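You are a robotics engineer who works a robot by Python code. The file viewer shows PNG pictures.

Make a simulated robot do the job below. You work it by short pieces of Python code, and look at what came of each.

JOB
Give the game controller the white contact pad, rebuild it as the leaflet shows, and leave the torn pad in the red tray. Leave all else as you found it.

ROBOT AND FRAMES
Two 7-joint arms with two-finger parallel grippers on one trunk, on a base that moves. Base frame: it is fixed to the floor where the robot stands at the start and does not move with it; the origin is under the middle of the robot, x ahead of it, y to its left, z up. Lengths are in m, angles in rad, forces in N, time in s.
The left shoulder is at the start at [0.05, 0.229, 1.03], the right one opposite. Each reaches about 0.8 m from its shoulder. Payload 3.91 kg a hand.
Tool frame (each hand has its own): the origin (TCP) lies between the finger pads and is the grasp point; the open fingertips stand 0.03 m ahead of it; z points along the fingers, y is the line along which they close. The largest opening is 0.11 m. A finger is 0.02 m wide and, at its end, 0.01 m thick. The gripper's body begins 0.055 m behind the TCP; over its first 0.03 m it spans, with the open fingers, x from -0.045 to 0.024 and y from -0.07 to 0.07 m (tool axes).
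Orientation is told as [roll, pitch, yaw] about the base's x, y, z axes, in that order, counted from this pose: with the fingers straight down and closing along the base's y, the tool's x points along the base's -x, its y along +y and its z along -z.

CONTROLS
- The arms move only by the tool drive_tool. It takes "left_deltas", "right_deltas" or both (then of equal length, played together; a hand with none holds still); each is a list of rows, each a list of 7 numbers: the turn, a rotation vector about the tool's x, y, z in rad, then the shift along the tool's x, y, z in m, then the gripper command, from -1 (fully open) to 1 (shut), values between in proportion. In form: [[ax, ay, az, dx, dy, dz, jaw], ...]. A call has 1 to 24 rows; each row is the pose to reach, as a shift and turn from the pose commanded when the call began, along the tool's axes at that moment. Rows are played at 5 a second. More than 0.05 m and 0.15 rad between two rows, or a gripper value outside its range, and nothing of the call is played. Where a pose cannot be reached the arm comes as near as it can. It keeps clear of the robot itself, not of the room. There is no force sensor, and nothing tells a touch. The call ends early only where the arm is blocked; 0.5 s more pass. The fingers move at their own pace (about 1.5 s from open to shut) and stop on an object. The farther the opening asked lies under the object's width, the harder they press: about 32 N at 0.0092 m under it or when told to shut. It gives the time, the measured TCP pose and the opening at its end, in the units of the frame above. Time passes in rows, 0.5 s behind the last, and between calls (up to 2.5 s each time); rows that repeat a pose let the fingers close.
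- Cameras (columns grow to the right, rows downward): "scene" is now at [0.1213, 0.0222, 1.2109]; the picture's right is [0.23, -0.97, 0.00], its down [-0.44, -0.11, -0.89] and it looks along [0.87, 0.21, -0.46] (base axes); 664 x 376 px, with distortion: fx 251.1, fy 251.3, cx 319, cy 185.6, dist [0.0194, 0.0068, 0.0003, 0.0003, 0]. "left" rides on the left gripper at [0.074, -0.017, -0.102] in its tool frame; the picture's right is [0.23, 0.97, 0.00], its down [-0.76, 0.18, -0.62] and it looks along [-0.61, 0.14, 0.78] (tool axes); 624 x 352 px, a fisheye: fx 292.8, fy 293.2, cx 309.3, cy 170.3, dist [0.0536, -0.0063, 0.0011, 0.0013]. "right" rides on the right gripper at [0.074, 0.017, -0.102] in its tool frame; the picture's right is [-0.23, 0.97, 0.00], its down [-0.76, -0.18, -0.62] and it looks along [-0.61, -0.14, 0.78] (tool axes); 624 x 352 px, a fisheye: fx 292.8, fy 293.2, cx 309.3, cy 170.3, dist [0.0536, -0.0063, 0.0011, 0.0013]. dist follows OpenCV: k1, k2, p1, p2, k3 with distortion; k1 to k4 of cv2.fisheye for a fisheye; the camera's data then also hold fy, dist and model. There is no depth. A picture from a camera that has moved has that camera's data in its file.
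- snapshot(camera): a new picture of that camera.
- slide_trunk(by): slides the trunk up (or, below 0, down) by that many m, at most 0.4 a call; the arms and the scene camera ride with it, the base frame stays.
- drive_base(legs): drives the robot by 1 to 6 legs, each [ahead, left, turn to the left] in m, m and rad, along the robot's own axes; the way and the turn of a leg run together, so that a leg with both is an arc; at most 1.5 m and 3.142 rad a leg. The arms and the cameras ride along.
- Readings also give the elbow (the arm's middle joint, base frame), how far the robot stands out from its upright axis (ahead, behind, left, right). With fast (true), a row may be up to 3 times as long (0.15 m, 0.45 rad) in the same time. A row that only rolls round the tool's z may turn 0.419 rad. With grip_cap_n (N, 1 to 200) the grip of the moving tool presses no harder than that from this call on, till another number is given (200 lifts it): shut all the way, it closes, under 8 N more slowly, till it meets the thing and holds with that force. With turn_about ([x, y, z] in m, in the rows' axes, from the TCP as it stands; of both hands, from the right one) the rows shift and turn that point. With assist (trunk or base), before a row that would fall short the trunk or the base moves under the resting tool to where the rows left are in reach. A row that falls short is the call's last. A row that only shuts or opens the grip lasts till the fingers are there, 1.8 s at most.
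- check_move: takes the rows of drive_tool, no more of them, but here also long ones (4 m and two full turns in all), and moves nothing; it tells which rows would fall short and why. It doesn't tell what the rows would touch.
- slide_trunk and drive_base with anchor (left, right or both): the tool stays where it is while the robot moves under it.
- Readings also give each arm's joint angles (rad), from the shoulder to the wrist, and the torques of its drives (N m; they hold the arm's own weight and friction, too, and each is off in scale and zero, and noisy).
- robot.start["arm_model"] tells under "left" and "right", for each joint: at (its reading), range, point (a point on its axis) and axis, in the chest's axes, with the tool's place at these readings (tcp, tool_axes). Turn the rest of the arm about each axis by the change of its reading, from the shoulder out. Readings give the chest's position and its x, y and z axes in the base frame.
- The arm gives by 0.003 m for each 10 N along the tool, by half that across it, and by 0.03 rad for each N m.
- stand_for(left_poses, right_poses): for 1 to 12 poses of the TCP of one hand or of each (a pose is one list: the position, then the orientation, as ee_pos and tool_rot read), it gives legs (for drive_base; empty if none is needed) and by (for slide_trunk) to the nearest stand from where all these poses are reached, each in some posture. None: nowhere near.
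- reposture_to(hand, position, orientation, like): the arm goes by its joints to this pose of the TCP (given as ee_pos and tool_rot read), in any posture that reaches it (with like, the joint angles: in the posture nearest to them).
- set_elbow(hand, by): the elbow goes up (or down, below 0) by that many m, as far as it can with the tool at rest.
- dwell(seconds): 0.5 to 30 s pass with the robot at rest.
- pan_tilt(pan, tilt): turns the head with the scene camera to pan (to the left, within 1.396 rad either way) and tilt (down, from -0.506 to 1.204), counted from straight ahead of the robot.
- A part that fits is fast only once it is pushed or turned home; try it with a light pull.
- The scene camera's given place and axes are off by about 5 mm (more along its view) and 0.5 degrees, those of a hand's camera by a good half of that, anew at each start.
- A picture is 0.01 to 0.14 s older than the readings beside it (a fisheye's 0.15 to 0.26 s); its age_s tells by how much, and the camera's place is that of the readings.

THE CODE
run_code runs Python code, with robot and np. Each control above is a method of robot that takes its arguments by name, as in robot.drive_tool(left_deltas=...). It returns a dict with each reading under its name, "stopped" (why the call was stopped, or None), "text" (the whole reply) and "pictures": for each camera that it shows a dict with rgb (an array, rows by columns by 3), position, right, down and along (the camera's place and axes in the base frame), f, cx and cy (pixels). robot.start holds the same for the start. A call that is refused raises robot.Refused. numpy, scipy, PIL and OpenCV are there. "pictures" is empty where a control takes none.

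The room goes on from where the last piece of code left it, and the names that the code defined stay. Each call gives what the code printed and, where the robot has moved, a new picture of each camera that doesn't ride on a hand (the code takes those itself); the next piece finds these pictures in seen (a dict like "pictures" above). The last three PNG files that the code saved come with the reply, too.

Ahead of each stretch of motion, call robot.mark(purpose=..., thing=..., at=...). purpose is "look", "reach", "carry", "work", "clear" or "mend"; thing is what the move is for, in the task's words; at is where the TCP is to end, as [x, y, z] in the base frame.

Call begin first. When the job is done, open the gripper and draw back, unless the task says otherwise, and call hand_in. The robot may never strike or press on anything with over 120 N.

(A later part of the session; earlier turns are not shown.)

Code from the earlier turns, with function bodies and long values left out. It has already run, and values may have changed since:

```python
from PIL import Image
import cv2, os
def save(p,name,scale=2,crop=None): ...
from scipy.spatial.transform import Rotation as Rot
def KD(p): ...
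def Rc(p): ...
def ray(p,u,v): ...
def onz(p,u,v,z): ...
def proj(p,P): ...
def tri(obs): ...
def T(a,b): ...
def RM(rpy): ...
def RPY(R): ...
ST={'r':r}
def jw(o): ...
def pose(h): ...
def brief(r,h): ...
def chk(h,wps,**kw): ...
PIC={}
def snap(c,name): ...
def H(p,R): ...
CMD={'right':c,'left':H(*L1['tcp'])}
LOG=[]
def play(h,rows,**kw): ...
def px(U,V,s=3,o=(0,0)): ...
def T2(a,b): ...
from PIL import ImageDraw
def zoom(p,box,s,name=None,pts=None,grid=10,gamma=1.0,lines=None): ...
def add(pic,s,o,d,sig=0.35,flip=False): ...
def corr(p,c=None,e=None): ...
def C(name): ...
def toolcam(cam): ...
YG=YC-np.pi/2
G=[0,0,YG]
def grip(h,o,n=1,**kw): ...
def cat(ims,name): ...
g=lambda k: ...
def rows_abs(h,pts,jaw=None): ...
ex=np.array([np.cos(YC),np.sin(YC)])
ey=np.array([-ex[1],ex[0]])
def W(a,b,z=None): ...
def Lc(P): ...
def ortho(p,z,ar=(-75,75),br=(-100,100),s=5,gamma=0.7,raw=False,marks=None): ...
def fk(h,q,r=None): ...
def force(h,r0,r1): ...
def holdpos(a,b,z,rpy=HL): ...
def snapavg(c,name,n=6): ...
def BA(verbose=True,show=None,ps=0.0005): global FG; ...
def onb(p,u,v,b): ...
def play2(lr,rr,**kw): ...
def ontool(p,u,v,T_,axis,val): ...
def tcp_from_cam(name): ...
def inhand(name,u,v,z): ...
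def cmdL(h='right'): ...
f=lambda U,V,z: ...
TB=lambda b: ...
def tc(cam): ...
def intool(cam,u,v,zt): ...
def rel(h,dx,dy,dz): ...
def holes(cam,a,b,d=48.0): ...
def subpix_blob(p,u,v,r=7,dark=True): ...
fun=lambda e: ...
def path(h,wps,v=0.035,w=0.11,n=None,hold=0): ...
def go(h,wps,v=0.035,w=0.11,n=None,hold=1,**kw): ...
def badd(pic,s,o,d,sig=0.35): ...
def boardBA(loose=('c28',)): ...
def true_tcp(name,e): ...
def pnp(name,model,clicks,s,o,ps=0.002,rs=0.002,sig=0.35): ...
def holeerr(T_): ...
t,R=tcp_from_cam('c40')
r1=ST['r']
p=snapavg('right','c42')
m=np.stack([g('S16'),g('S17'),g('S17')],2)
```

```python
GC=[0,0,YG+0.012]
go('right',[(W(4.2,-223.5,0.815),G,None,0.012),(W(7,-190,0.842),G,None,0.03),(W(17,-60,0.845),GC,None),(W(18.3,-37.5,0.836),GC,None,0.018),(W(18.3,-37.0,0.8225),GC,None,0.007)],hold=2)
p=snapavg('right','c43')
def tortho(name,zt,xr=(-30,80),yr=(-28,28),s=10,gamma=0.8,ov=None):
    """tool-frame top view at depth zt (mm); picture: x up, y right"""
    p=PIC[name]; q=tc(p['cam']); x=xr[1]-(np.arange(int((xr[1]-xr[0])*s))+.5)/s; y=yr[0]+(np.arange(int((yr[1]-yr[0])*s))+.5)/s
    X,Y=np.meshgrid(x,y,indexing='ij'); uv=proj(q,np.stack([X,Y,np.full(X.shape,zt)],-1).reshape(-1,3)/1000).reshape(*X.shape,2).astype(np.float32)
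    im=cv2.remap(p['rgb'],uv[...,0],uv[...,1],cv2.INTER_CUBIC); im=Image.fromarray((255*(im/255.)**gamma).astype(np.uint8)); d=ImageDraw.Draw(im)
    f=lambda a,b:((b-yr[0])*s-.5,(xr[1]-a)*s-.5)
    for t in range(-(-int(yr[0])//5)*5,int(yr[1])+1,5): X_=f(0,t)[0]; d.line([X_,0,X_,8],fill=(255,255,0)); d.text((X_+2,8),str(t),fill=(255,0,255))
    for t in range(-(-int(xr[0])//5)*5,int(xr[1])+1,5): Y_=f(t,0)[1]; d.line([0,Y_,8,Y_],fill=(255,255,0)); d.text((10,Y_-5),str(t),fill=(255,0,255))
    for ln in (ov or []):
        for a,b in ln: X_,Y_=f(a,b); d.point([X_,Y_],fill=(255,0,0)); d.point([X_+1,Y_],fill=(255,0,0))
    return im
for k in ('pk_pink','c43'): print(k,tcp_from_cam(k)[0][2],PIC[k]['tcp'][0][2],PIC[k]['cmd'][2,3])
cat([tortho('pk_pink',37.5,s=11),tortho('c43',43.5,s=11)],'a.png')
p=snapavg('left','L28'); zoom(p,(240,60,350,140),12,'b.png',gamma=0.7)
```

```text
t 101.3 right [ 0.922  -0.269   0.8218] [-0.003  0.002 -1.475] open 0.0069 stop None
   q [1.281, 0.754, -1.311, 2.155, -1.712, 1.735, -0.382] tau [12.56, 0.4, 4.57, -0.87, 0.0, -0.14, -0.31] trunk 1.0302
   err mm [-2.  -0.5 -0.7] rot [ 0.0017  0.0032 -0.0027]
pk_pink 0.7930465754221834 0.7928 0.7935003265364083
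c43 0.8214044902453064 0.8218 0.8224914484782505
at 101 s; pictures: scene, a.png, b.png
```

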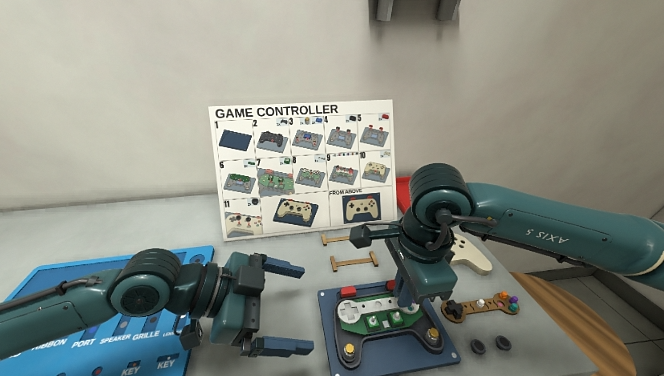

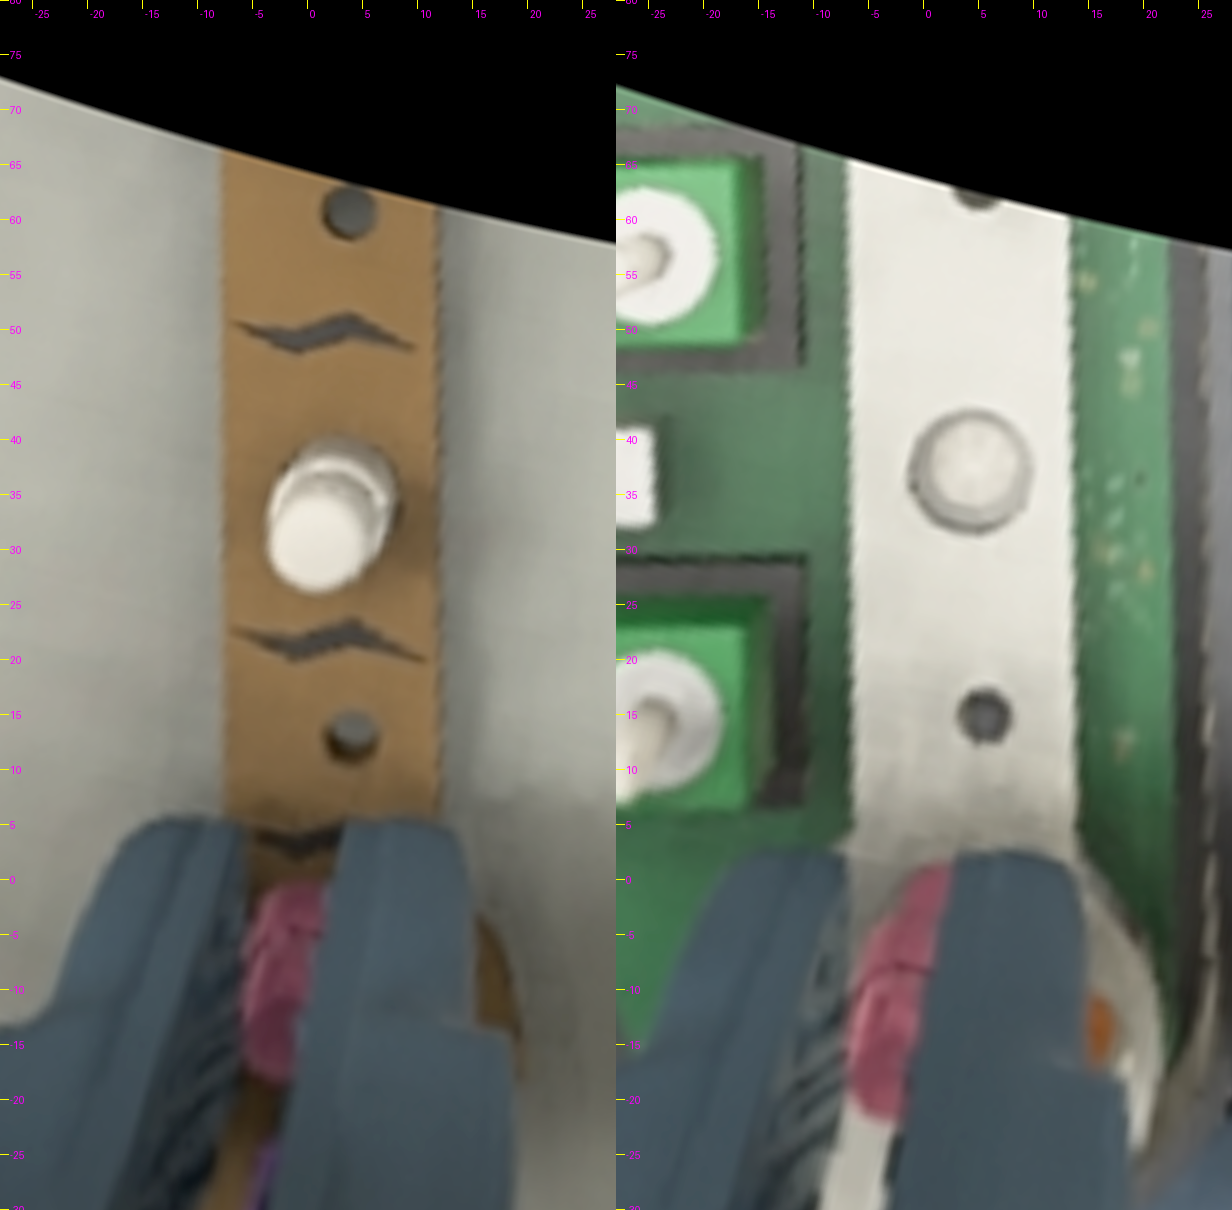

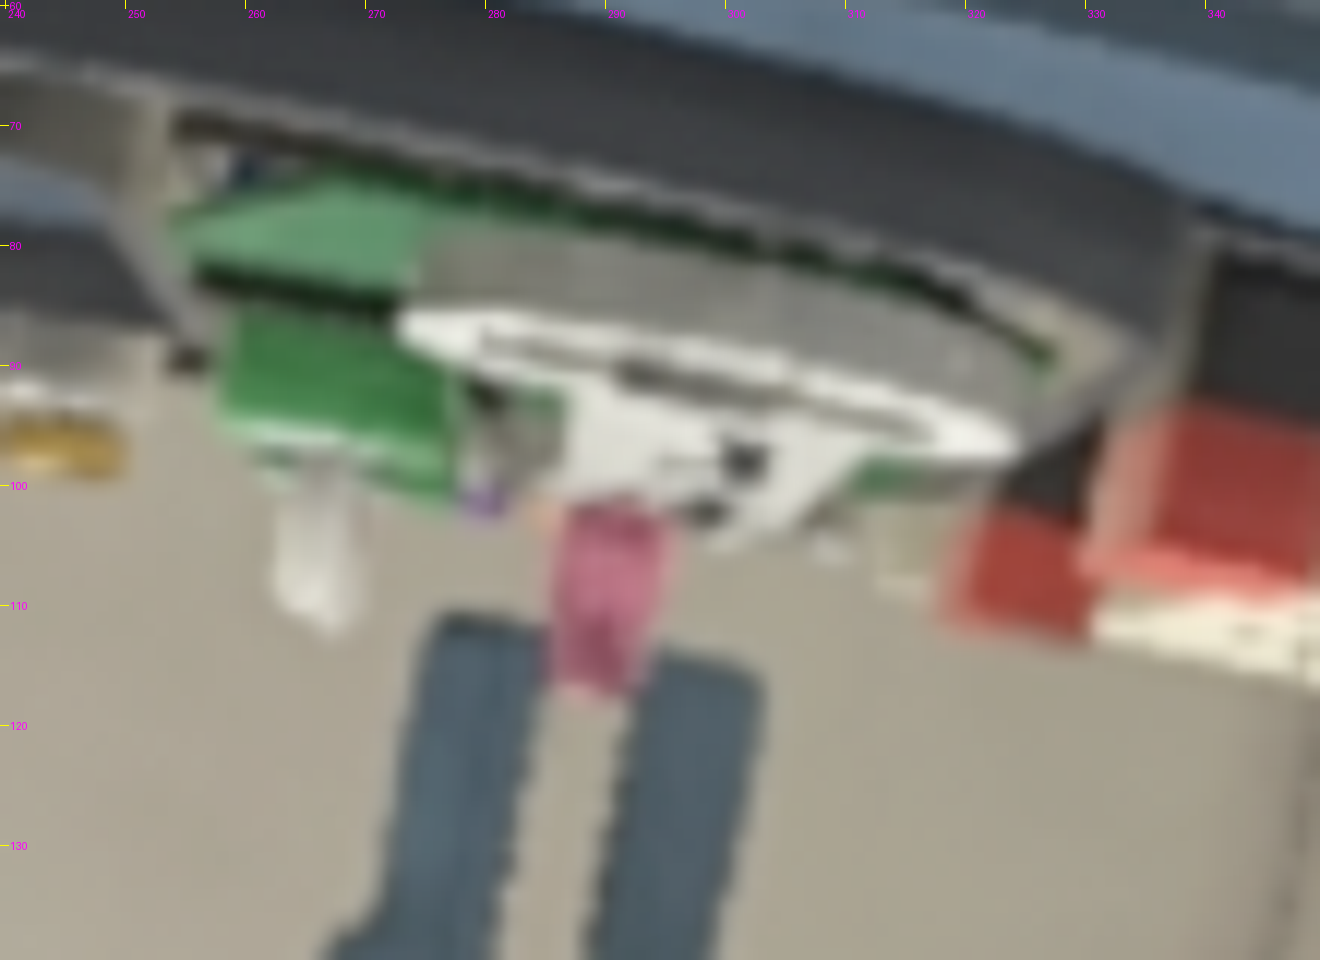

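```python
print(cmdL('right'), CMD['right'])
print(list(PIC.keys())[-20:])
```

```text
[ 18.30540051 -37.0225279 ] [[-9.83187592e-02  9.95086685e-01 -2.65512859e-05  9.24049484e-01]
 [ 9.95095578e-01  9.83506508e-02  2.03809491e-05 -2.68532782e-01]
 [-2.28932331e-05  2.44183076e-05 -9.99982939e-01  8.22491448e-01]
 [ 0.00000000e+00  0.00000000e+00  0.00000000e+00  1.00000000e+00]]
['L19', 'L20', 'L21', 'c38', 'L22', 'L23', 'L24', 'S15', 'L25', 'L26', 'c39', 'L27', 'S16', 'c40', 'c41', 'pk_pink', 'c42', 'S17', 'c43', 'L28']
at 101 s; pictures: none, as the robot has not moved
```

```python
cat([tortho('pk_pink',37.5,xr=(-20,60),s=9),tortho('c43',42.8,xr=(-20,60),s=9)],'a.png')
cat([Image.fromarray(PIC['c43']['rgb']),Image.fromarray(PIC['L28']['rgb'])],'b.png')
zoom(PIC['L28'],(240,60,350,140),9,'c.png')
```

```text
at 101 s; pictures: a.png, b.png, c.png
```

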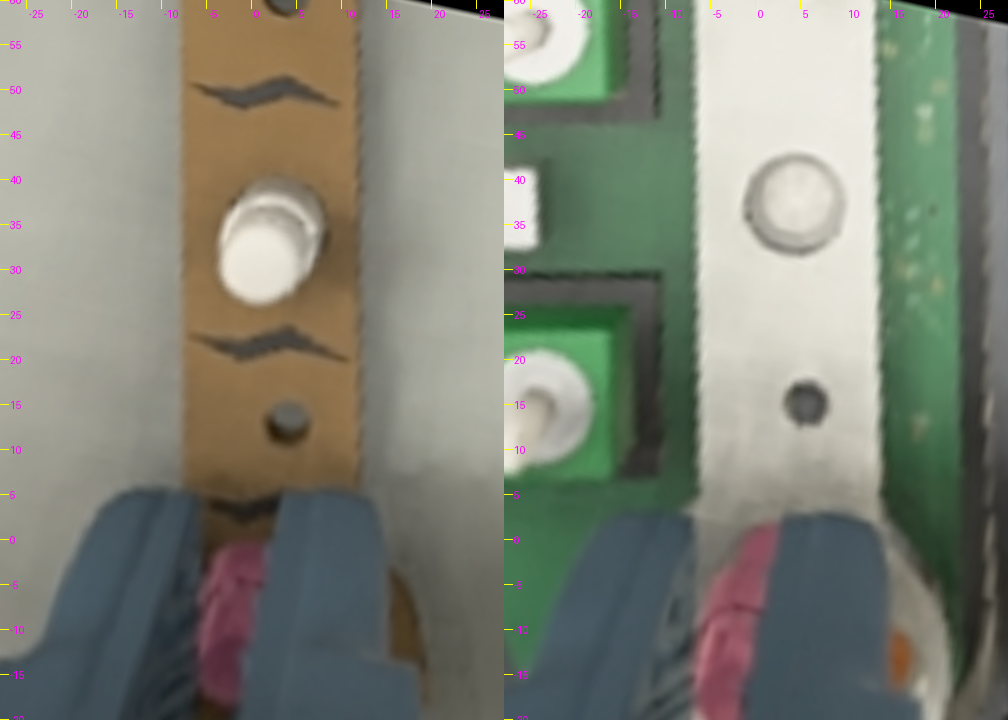

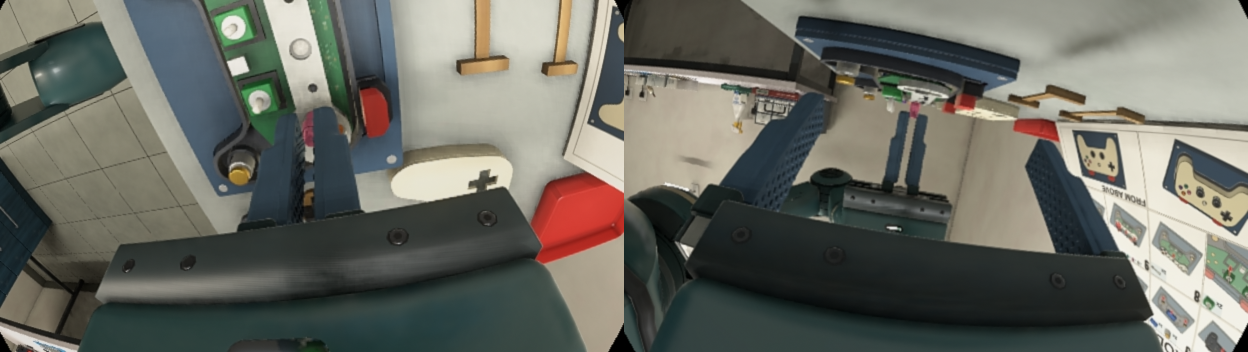

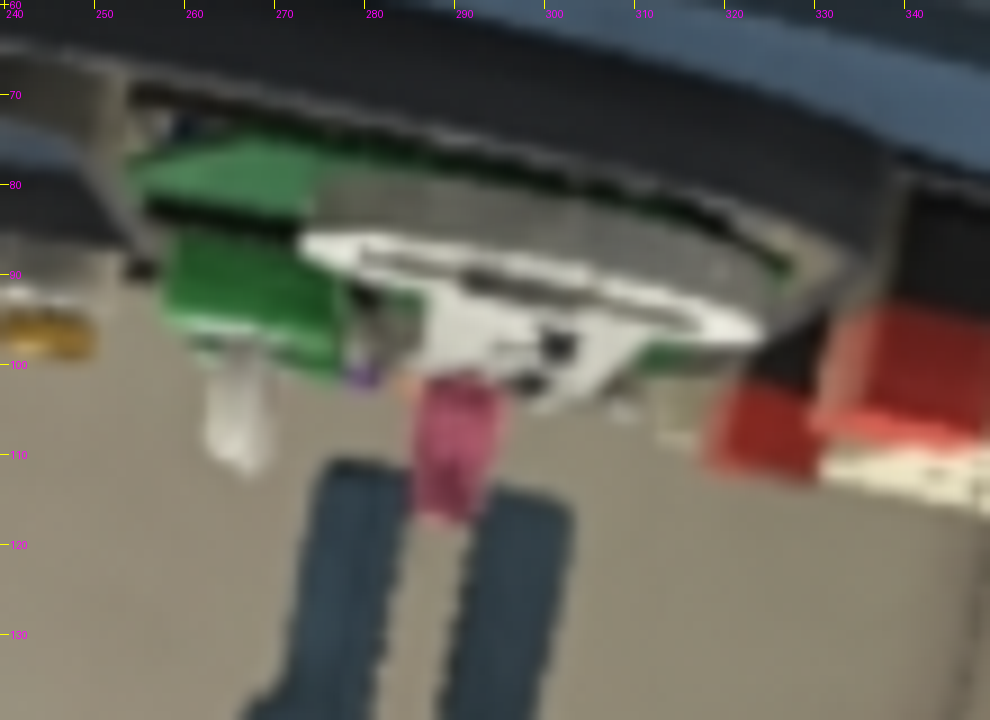

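```python
tgt=rel('right',2.1,1.6,1.5)
robot.mark(purpose='carry',thing='pink button',at=[float(v) for v in rel('right',2.1,1.6,7)])
go('right',[(tgt,None,None)],hold=2)
snapavg('right','c44'); snapavg('left','L29')
print(pose('right')[0])
cat([tortho('pk_pink',37.5,xr=(-20,60),s=9),tortho('c44',41.3,xr=(-20,60),s=9)],'a.png')
zoom(PIC['L29'],(240,60,350,140),9,'c.png')
```

```text
t 102.2 right [ 0.9255 -0.2672  0.821 ] [-4.000e-03  1.000e-03 -1.469e+00] open 0.0069 stop None
   q [1.281, 0.747, -1.312, 2.143, -1.714, 1.733, -0.394] tau [12.04, 0.14, 4.33, -0.71, 0.05, -0.16, -0.36] trunk 1.0302
   err mm [ 0.1 -0.9  0. ] rot [0.0006 0.0041 0.0033]
[ 0.9255 -0.2672  0.821 ]
at 102 s; pictures: scene, a.png, c.png
```

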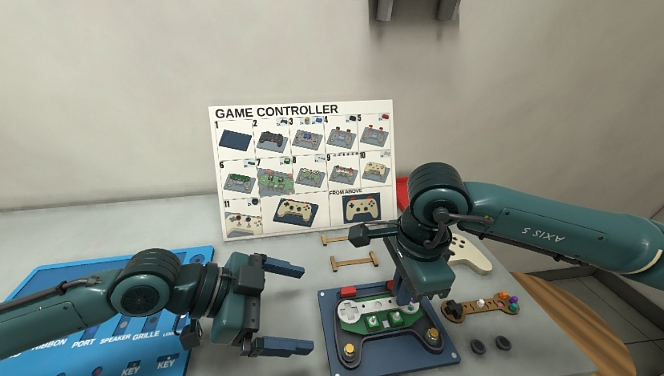

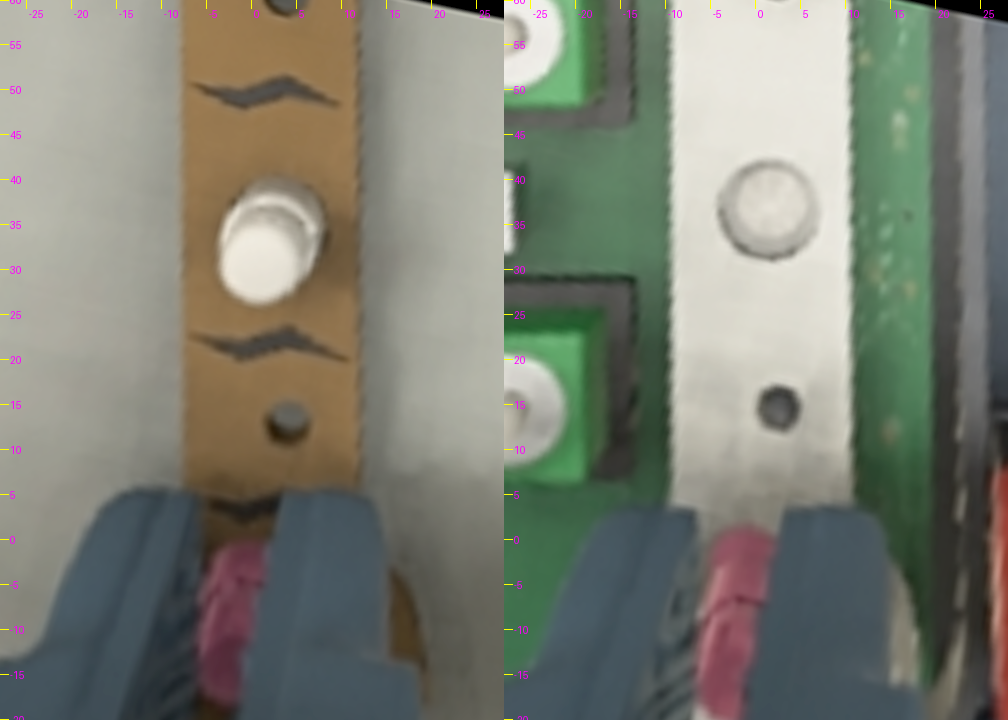

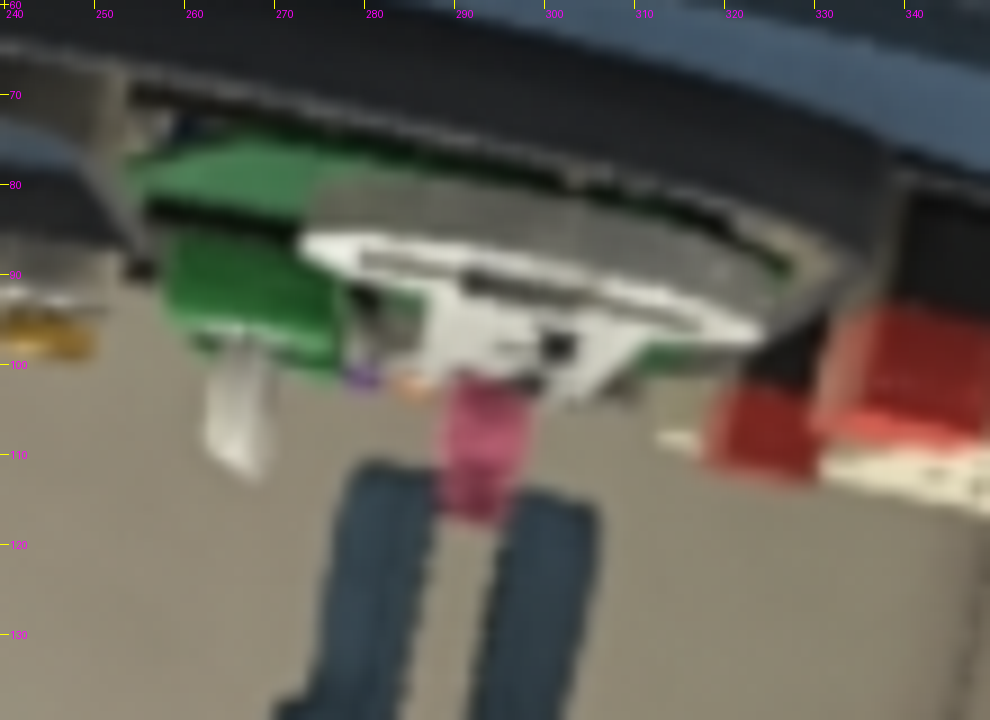

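```python
prev=None
for h,Cm,r in LOG:
    if h!='right': continue
    p=np.array(r['right_ee_pos']) if 'right_ee_pos' in r else None
    if p is None: print(r.keys()); break
    Rl=np.array([[ex[0],ex[1],0],[ey[0],ey[1],0],[0,0,1]])
    d=Rl@(Cm[:3,3]-prev)*1000 if prev is not None else np.zeros(3)
    R=RM(r['right_tool_rot'])
    er=Rot.from_matrix(R@Cm[:3,:3].T).as_rotvec()
    tip=(p+R[:,2]*0.03)-(Cm[:3,3]+Cm[:3,2]*0.03)
    print(np.round(Lc(Cm[:3,3]),1),round(Cm[2,3],4),'d',d.round(1),'err',(Rl@(p-Cm[:3,3])*1000).round(1),'rot',(Rl@er*1000).round(0))
    prev=Cm[:3,3]
```

```text
[-5.9 19.8] 0.862 d [0. 0. 0.] err [-0.7 -0.3 -0.8] rot [ 1. -1.  2.]
[-5.8 20. ] 0.8245 d [  0.1   0.2 -37.5] err [-1.  -0.7  0.4] rot [-3. -0.  0.]
[-5.8 20. ] 0.8245 d [0. 0. 0.] err [-1.  -0.7  0.5] rot [-3. -0.  0.]
[-5.2 20.3] 0.856 d [ 0.6  0.2 31.5] err [-1.4 -1.3  0.9] rot [-1.  0. -2.]
[-4.5 20.7] 0.8243 d [  0.6   0.4 -31.7] err [-1.2 -0.3  2.9] rot [-1. -1.  0.]
[-6.  19.5] 0.8245 d [-1.5 -1.2  0.2] err [-0.2  0.5  2.7] rot [ 0. -6.  0.]
[-6.5 19.6] 0.8242 d [-0.5  0.  -0.3] err [-0.2 -0.4  1.8] rot [-2. -2. -3.]
[-5.3 20.8] 0.831 d [1.2 1.2 6.8] err [-1.  -0.2 -0.4] rot [-2. -2. -1.]
[-5.3 20.8] 0.858 d [ 0.  0. 27.] err [-2.1 -0.   0.2] rot [-2. -2. -3.]
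[ -55. -135.] 0.835 d [ -49.7 -155.8  -23. ] err [-0.6  0.6  0.6] rot [-2. -2. -1.]
[ -55. -135.] 0.7828 d [  0.    0.  -52.2] err [-0.5  0.6  1.3] rot [-2.  0. -1.]
[ -55. -135.] 0.7828 d [0. 0. 0.] err [-1.3 -0.9  0.2] rot [-2.  0. -1.]
[ -4.6 -19.8] 0.8245 d [ 50.4 115.2  41.7] err [-1.5 -1.1 -0.5] rot [-4. -2. -1.]
[ -4.6 -19.8] 0.8245 d [0. 0. 0.] err [-1.   0.4 -1.7] rot [-5.  4.  0.]
[ -4.6 -19.8] 0.831 d [-0.  -0.   6.5] err [-1.6  0.2 -1.9] rot [-5.  2.  0.]
[ -55. -180.] 0.7834 d [ -50.4 -160.2  -47.6] err [-1.3  1.3  0.7] rot [-5.  4.  0.]
[ -55. -180.] 0.7834 d [0. 0. 0.] err [-1.3  1.3  0.9] rot [-5.  4.  0.]
[11.6  2.3] 0.845 d [ 66.6 182.3  61.6] err [-1.8  1.5  0.1] rot [-4. -4.  1.]
[12.9  2.3] 0.8058 d [  1.3  -0.  -39.2] err [-1.4  1.8  0.3] rot [-6.  4.  1.]
[12.9  2.3] 0.8058 d [0. 0. 0.] err [-2.6  2.2  0.6] rot [-6.  6.  3.]
[12.2  2.3] 0.811 d [-0.7 -0.   5.2] err [-2.2  0.3 -1.2] rot [-6.  2.  3.]
[12.2  2.3] 0.848 d [ 0.  0. 37.] err [-1.9  1.3  0.1] rot [-7. -0.  6.]
[ 132. -175.] 0.7835 d [ 119.8 -177.3  -64.5] err [-1.1  0.3  0.4] rot [-1. -2.  0.]
[ 132. -175.] 0.7835 d [0. 0. 0.] err [-0.9  1.3  1.3] rot [-1. -2.  0.]
[22.5 -0.6] 0.845 d [-109.5  174.4   61.5] err [-3.   3.2 -0.5] rot [-4.  4.  1.]
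[22.5 -2.6] 0.817 d [  0.  -2. -28.] err [-1.4  0.9 -0.1] rot [-4.  2.  1.]
[22.3 -1.8] 0.8045 d [ -0.2   0.8 -12.5] err [-2.5 -0.2  2.8] rot [-4.  2.  1.]
[22.3 -1.8] 0.8045 d [0. 0. 0.] err [-2.6  0.2  2.8] rot [-6.  4.  1.]
[22.  -1.8] 0.812 d [-0.3  0.   7.5] err [-0.9  0.9 -0.9] rot [-6.  2.  1.]
[22.  -1.8] 0.84 d [ 0.  0. 28.] err [-0.9  1.1 -1.1] rot [-6.  2.  1.]
[   8. -190.] 0.7835 d [ -14.  -188.2  -56.5] err [-0.1  1.3  0.6] rot [-6.  4.  1.]
[   8. -190.] 0.7835 d [0. 0. 0.] err [-0.1  1.3  0.6] rot [-6.  4.  1.]
[   6. -138.] 0.835 d [-2.  52.  51.5] err [-2.4  0.7  1.5] rot [-6.  2.  1.]
[   5. -226.] 0.83 d [ -1. -88.  -5.] err [ 0.8 -0.   1.1] rot [ 3.  3. -2.]
[   3.9 -223.4] 0.8025 d [ -1.1   2.6 -27.5] err [-0.6  0.5 -0. ] rot [ 4.  3. -2.]
[   4.2 -223.5] 0.7935 d [ 0.3 -0.1 -9. ] err [ 0.7  1.3 -0.7] rot [ 4.  3. -2.]
[   4.2 -223.5] 0.7935 d [0. 0. 0.] err [ 0.7  1.2 -0.7] rot [ 4.  3. -2.]
[   4.2 -223.5] 0.7985 d [ 0. -0.  5.] err [-0.1  1.2  0.4] rot [ 4.  3. -2.]
[ 18.3 -37. ] 0.8225 d [ 14.1 186.5  24. ] err [-2.1 -0.3 -0.7] rot [ 2.  3. -3.]
[ 19.9 -34.9] 0.821 d [ 1.6  2.1 -1.5] err [-0.  -0.9  0. ] rot [1. 4. 3.]
at 102 s; pictures: none, as the robot has not moved
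```

```python
go('right',[(rel('right',1.1,-1.2,1.5),None,None)],hold=2)
snapavg('right','c45'); snapavg('left','L30')
print(pose('right')[0])
cat([tortho('pk_pink',37.5,xr=(-20,60),s=9),tortho('c45',41.3,xr=(-20,60),s=9)],'a.png')
zoom(PIC['L30'],(240,60,350,140),9,'c.png')
```

```text
t 103.1 right [ 0.9245 -0.2664  0.8214] [ 1.000e-03  0.000e+00 -1.469e+00] open 0.0069 stop None
   q [1.279, 0.745, -1.314, 2.15, -1.721, 1.733, -0.386] tau [10.83, -0.64, 3.39, -0.41, 0.4, -0.21, -0.29] trunk 1.0298
   err mm [ 0.4 -1.1  1.9] rot [ 0.0001 -0.001   0.0033]
[ 0.9245 -0.2664  0.8214]
at 103 s; pictures: scene, a.png, c.png
```

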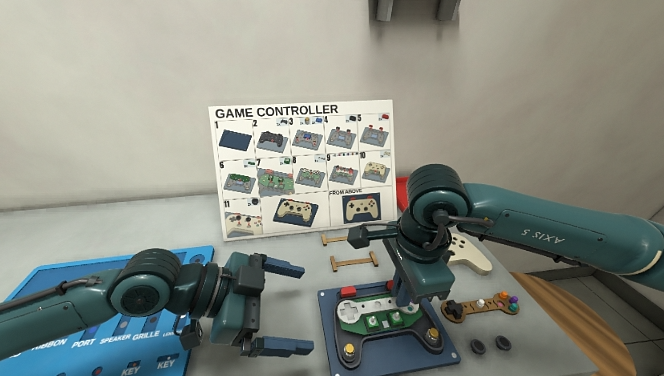

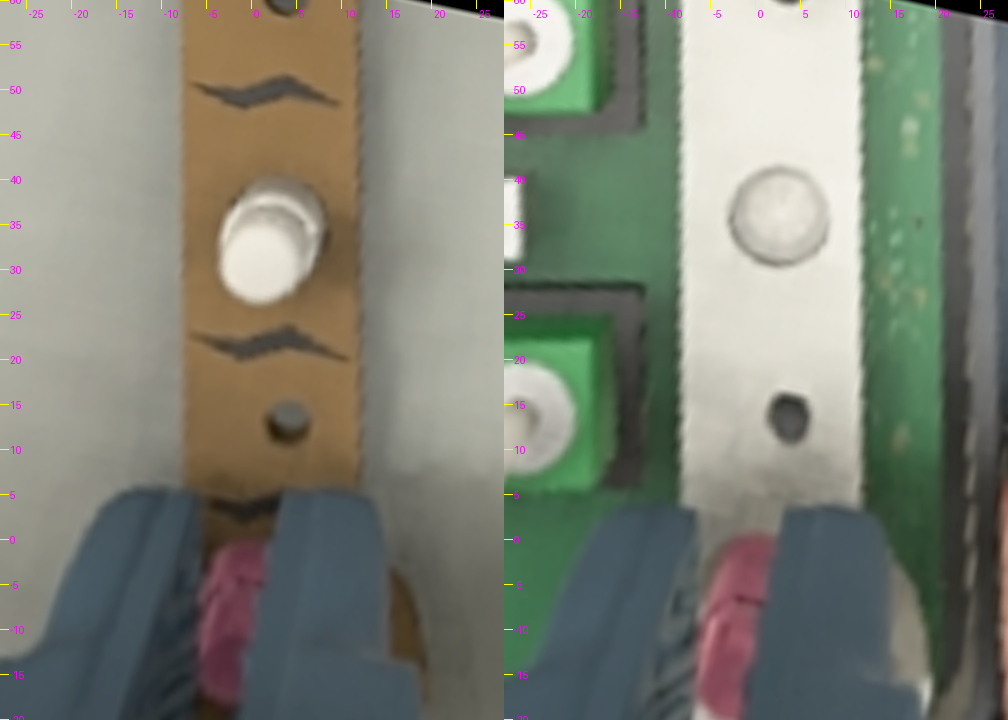

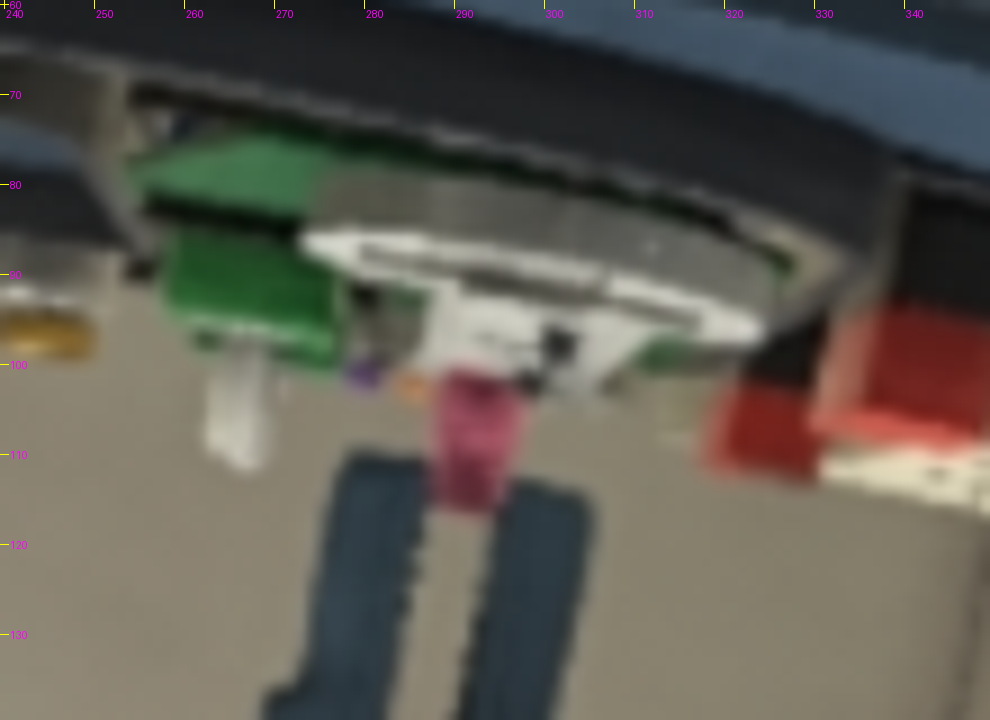

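```python
tgt=rel('right',0.2,0,6.0)
robot.mark(purpose='work',thing='pink button',at=[float(v) for v in tgt])
go('right',[(tgt,None,None,0.002)],hold=2)
snapavg('right','c46'); snapavg('left','L31')
print(pose('right')[0])
cat([tortho('pk_pink',37.5,xr=(-20,60),s=9),tortho('c46',37.5,xr=(-20,60),s=9)],'a.png')
zoom(PIC['L31'],(240,60,350,140),9,'c.png')
```

```text
t 104.4 right [ 0.9234 -0.2635  0.8169] [ 1.000e-03  3.000e-03 -1.468e+00] open 0.0069 stop None
   q [1.272, 0.744, -1.319, 2.147, -1.73, 1.724, -0.389] tau [9.41, 0.13, 2.73, -1.3, -0.13, -0.18, -0.3] trunk 1.0297
   err mm [-0.7  1.6  3.4] rot [ 0.0031 -0.0007  0.0043]
[ 0.9234 -0.2635  0.8169]
at 104 s; pictures: scene, a.png, c.png
```

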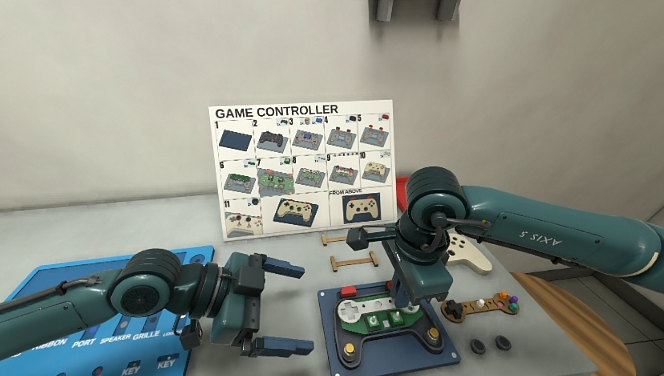

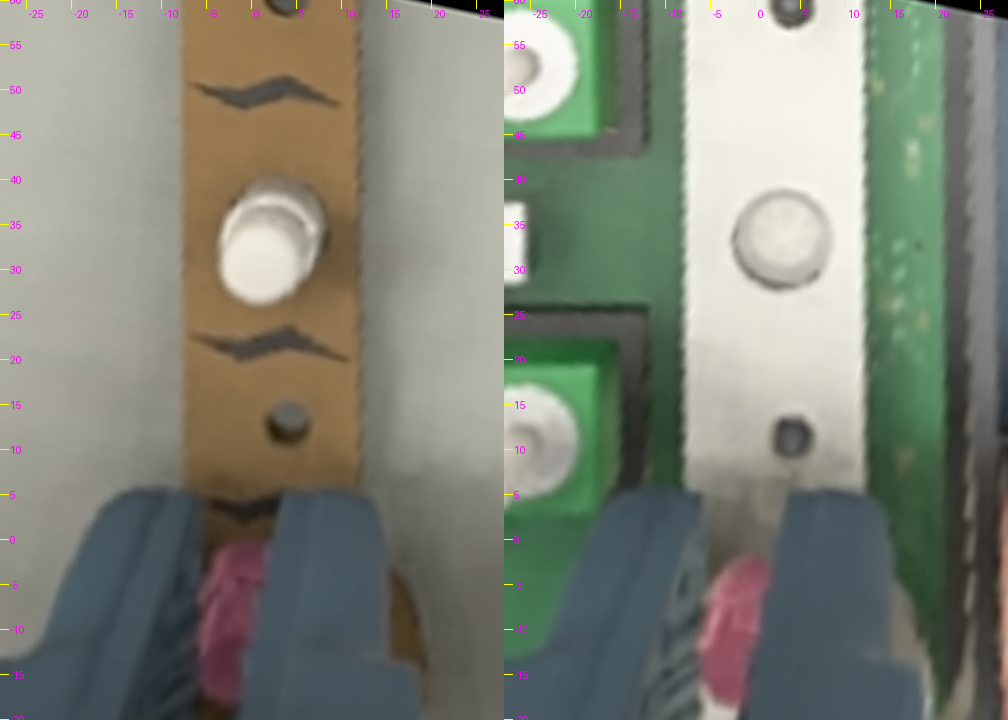

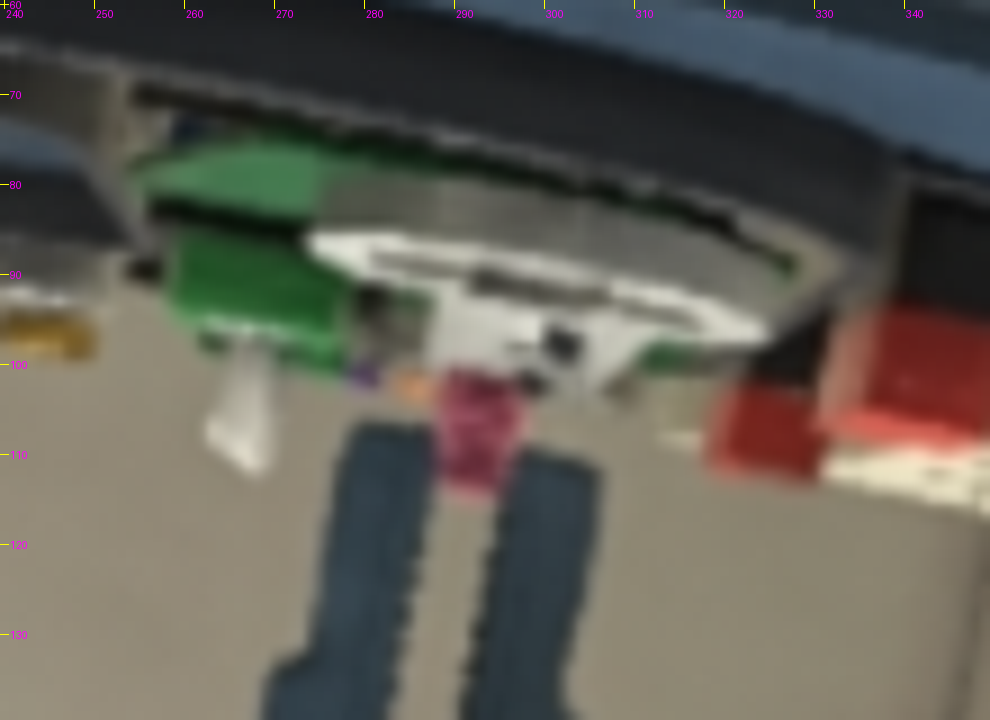

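```python
def t2px(cam,x,y,zt): return proj(tc(cam),np.array([[x,y,zt]])/1000)[0]
for nm,zt,hr,hl in [('c46',37.5,(11.3,4),(59.3,4)),('pk_pink',37.5,(13,4),(60.5,3.5))]:
    a=t2px('right',*hr,zt); b=t2px('right',*hl,zt); print(nm,a,b)
cat([zoom(PIC['pk_pink'],(260,0,350,170),5),zoom(PIC['c46'],(260,0,350,170),5)],'a.png')
a=subpix_blob(PIC['c46'],*t2px('right',11.3,4,37.5),r=7); print(a, intool('right',*a,37.5))
cat([zoom(PIC['L30'],(270,90,315,125),11),zoom(PIC['L31'],(270,90,315,125),11)],'b.png')
```

```text
c46 [310.90797125  98.7478531 ] [287.31340235   7.83629429]
pk_pink [310.17766898  95.86521164] [285.59201537   5.6212334 ]
(np.float64(311.2642689601251), np.float64(99.92172083845266)) [10.5960803   4.03029326 37.5       ]
at 104 s; pictures: a.png, b.png
```

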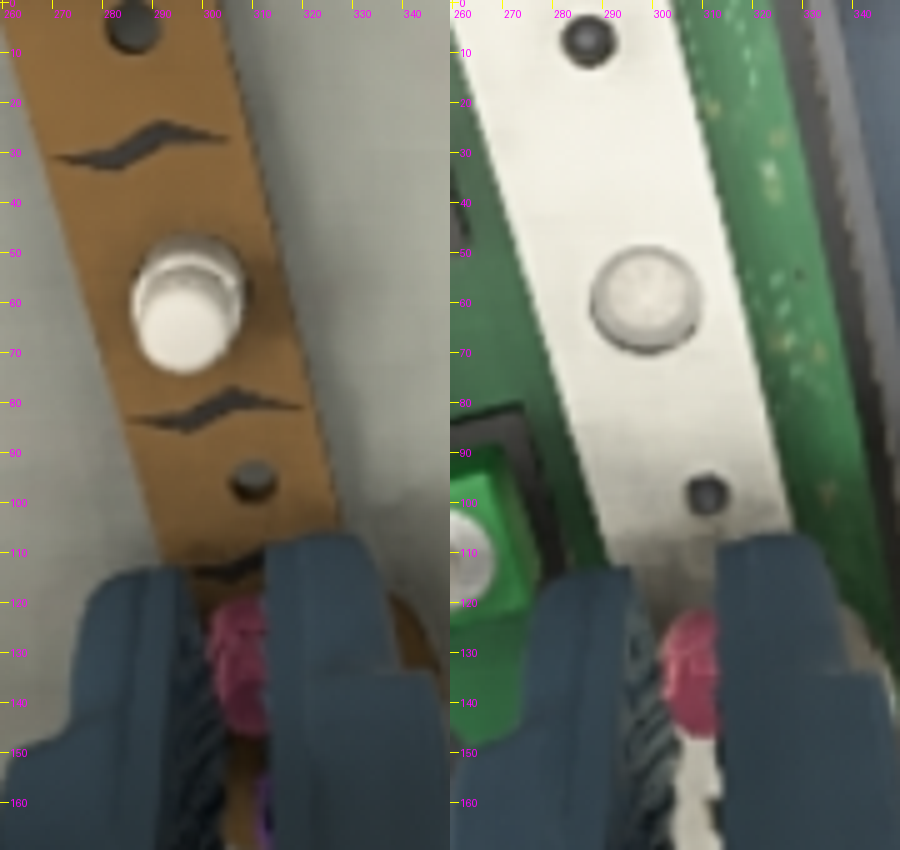

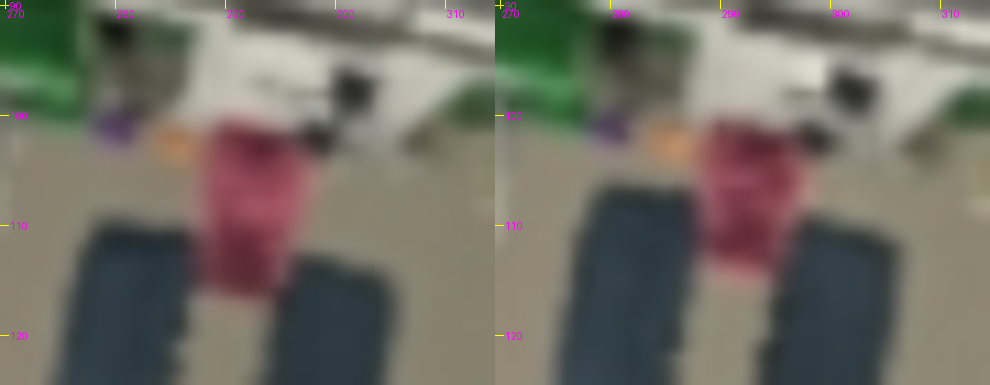

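```python
p0=CMD['right'][:3,3].copy()
robot.mark(purpose='clear',thing='pink button',at=[float(p0[0]),float(p0[1]),0.842])
grip('right',0.017)
P=W(4.2,-255.5,0.803)
robot.mark(purpose='reach',thing='purple button',at=[float(v) for v in W(4.2,-255.5,0.7935)])
go('right',[(np.r_[p0[:2],0.832],None,None,0.012),(W(17,-60,0.845),None,None,0.03),(W(5,-240,0.835),G,None,0.045),(W(4.2,-255.5,0.818),G,None,0.025),(P,G,None,0.012)],hold=2)
snapavg('right','c47'); snapavg('left','L32')
cat([tortho('c47',47.3,xr=(-20,60),s=9),tortho('c47',33.3,xr=(-20,60),s=9)],'a.png')
zoom(PIC['L32'],(240,60,350,140),9,'c.png')
zoom(snapavg('scene','S18'),(315,270,535,376),5,'b.png')
```

```text
t 105.0 right [ 0.9247 -0.266   0.815 ] [ 0.003  0.004 -1.468] open 0.0172 stop None
   q [1.267, 0.747, -1.321, 2.149, -1.737, 1.719, -0.391] tau [9.34, 1.01, 3.34, -0.43, 0.24, -0.09, -0.35] trunk 1.0297
   err mm [ 0.6 -0.9  1.5] rot [ 0.0043 -0.0026  0.0043]
t 107.6 right [ 0.9297 -0.4863  0.8042] [ 1.000e-03  2.000e-03 -1.484e+00] open 0.017 stop None
   q [1.152, 1.335, -1.218, 2.011, -1.681, 1.56, -1.077] tau [8.49, 3.24, 4.28, -1.53, 0.08, -0.21, -0.28] trunk 1.0297
   err mm [0.8 1.1 1.2] rot [ 0.0021 -0.0008  0.0003]
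at 108 s; pictures: scene, a.png, c.png, b.png
```

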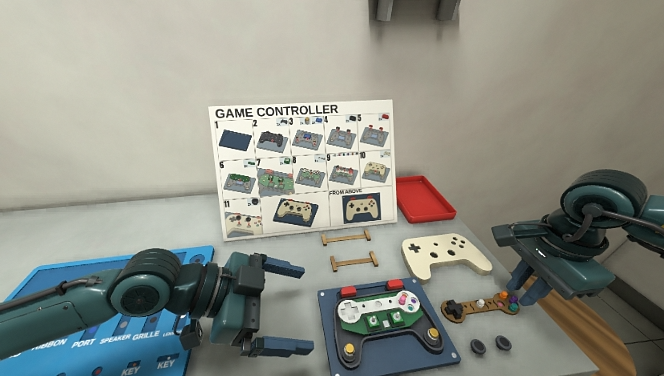

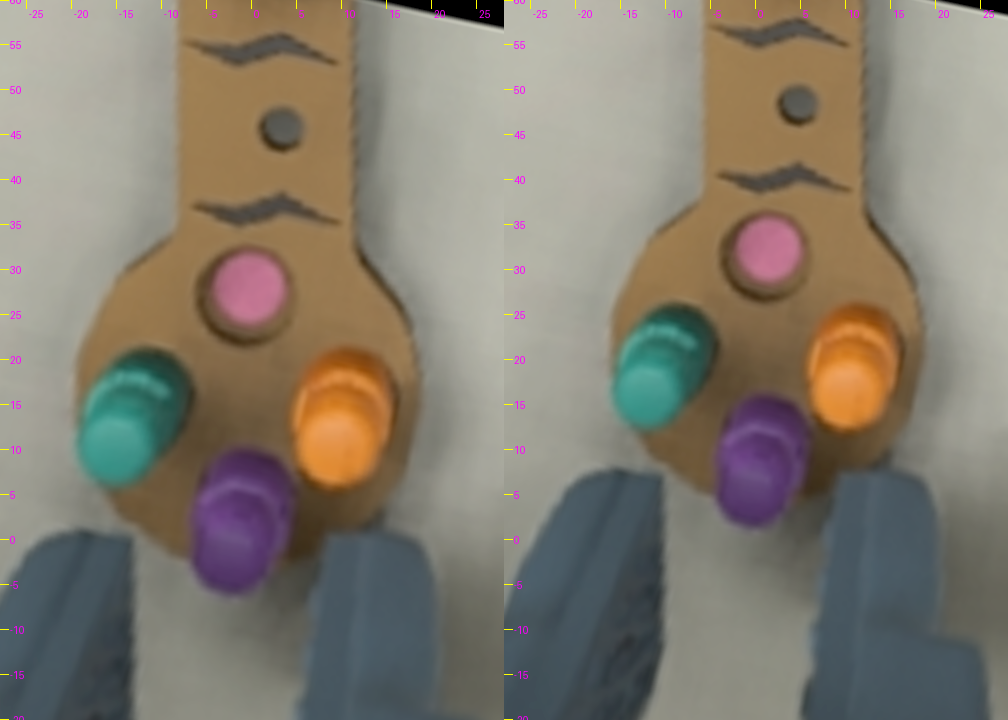

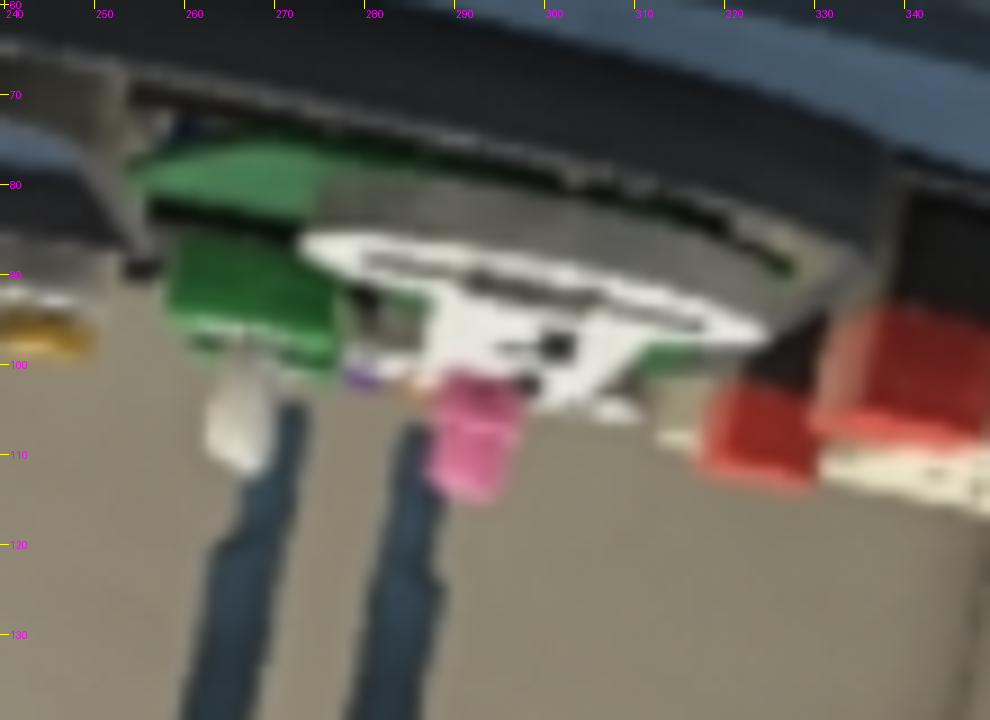

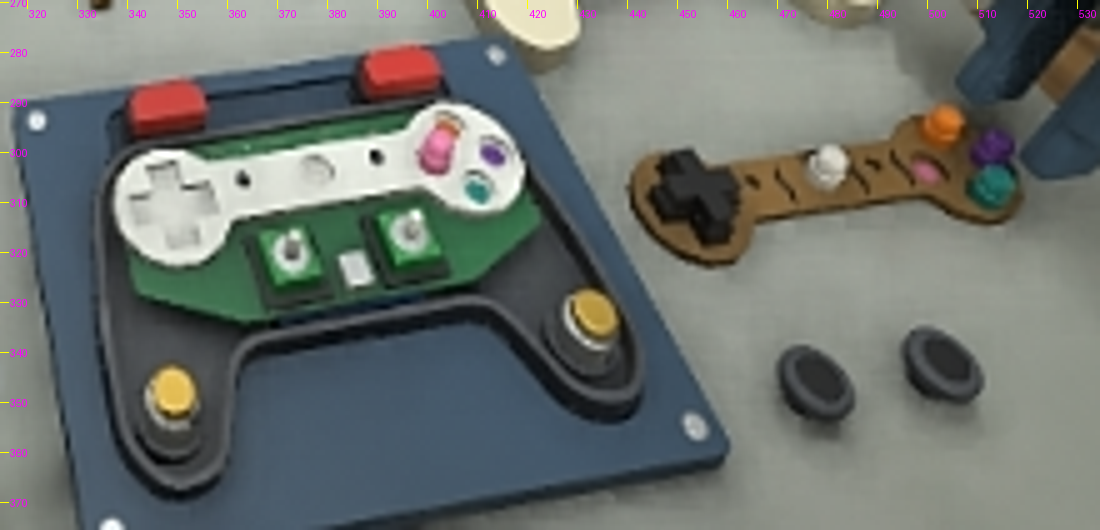

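```python
go('right',[(rel('right',0,-0.4,9.7),None,None,0.005)],hold=0)
grip('right',0.0,grip_cap_n=10)
snapavg('right','pk_purple')
cat([tortho('pk_purple',37.5,xr=(-20,60),s=9),tortho('pk_purple',23.5,xr=(-20,60),s=9)],'a.png')
```

```text
t 108.5 right [ 0.9279 -0.4859  0.7951] [ 0.003  0.    -1.484] open 0.017 stop None
   q [1.133, 1.335, -1.229, 2.009, -1.696, 1.536, -1.077] tau [8.28, 3.37, 4.94, -0.66, 0.07, -0.22, -0.29] trunk 1.0297
   err mm [-0.6  1.5  1.8] rot [ 0.0003 -0.003   0.0003]
t 109.7 right [ 0.9279 -0.4858  0.7951] [ 0.003  0.    -1.484] open 0.0071 stop None
   q [1.133, 1.335, -1.229, 2.011, -1.696, 1.534, -1.077] tau [8.83, 2.77, 4.88, -1.13, 0.16, -0.09, -0.35] trunk 1.0297
   err mm [-0.6  1.6  1.8] rot [ 0.0003 -0.003   0.0003]
at 110 s; pictures: scene, a.png
```

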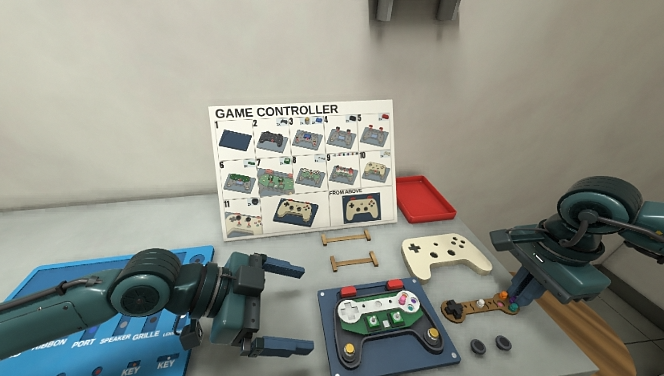

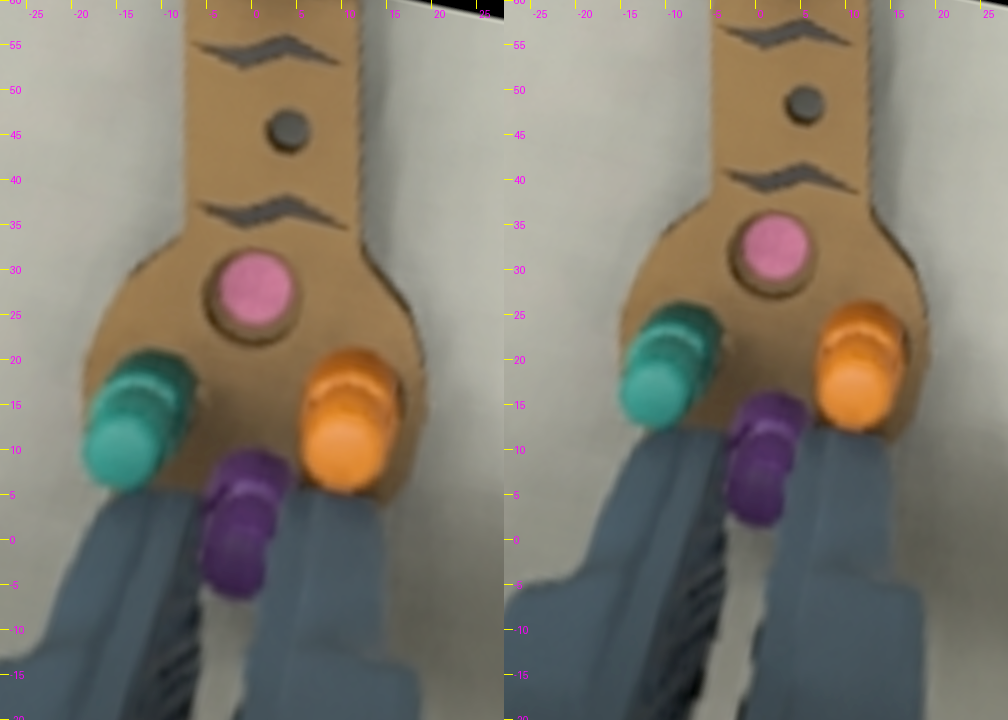

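```python
GC=[0,0,YG+0.012]
p0=CMD['right'][:3,3].copy()
robot.mark(purpose='carry',thing='purple button',at=[float(v) for v in W(19.4,-67.6,0.817)])
go('right',[(np.r_[p0[:2],0.800],None,None,0.007),(np.r_[p0[:2],0.815],None,None,0.015),(W(6,-235,0.838),None,None,0.03),(W(18.5,-85,0.845),GC,None,0.04),(W(19.4,-67.6,0.836),GC,None,0.02),(W(19.4,-67.6,0.822),GC,None,0.008)],hold=2)
snapavg('right','c48'); snapavg('left','L33')
cat([tortho('pk_purple',39,xr=(-20,60),s=9),tortho('c48',44.3,xr=(-20,60),s=9)],'a.png')
zoom(PIC['L33'],(240,60,350,140),9,'c.png')
```

```text
t 112.4 right [ 0.9278 -0.2974  0.8221] [ 0.     0.    -1.474] open 0.0071 stop None
   q [1.267, 0.843, -1.292, 2.154, -1.714, 1.721, -0.473] tau [11.18, 0.38, 3.42, -1.32, 0.05, -0.41, -0.32] trunk 1.0302
   err mm [0.  1.5 0.1] rot [ 0.      0.     -0.0017]
at 112 s; pictures: scene, a.png, c.png
```

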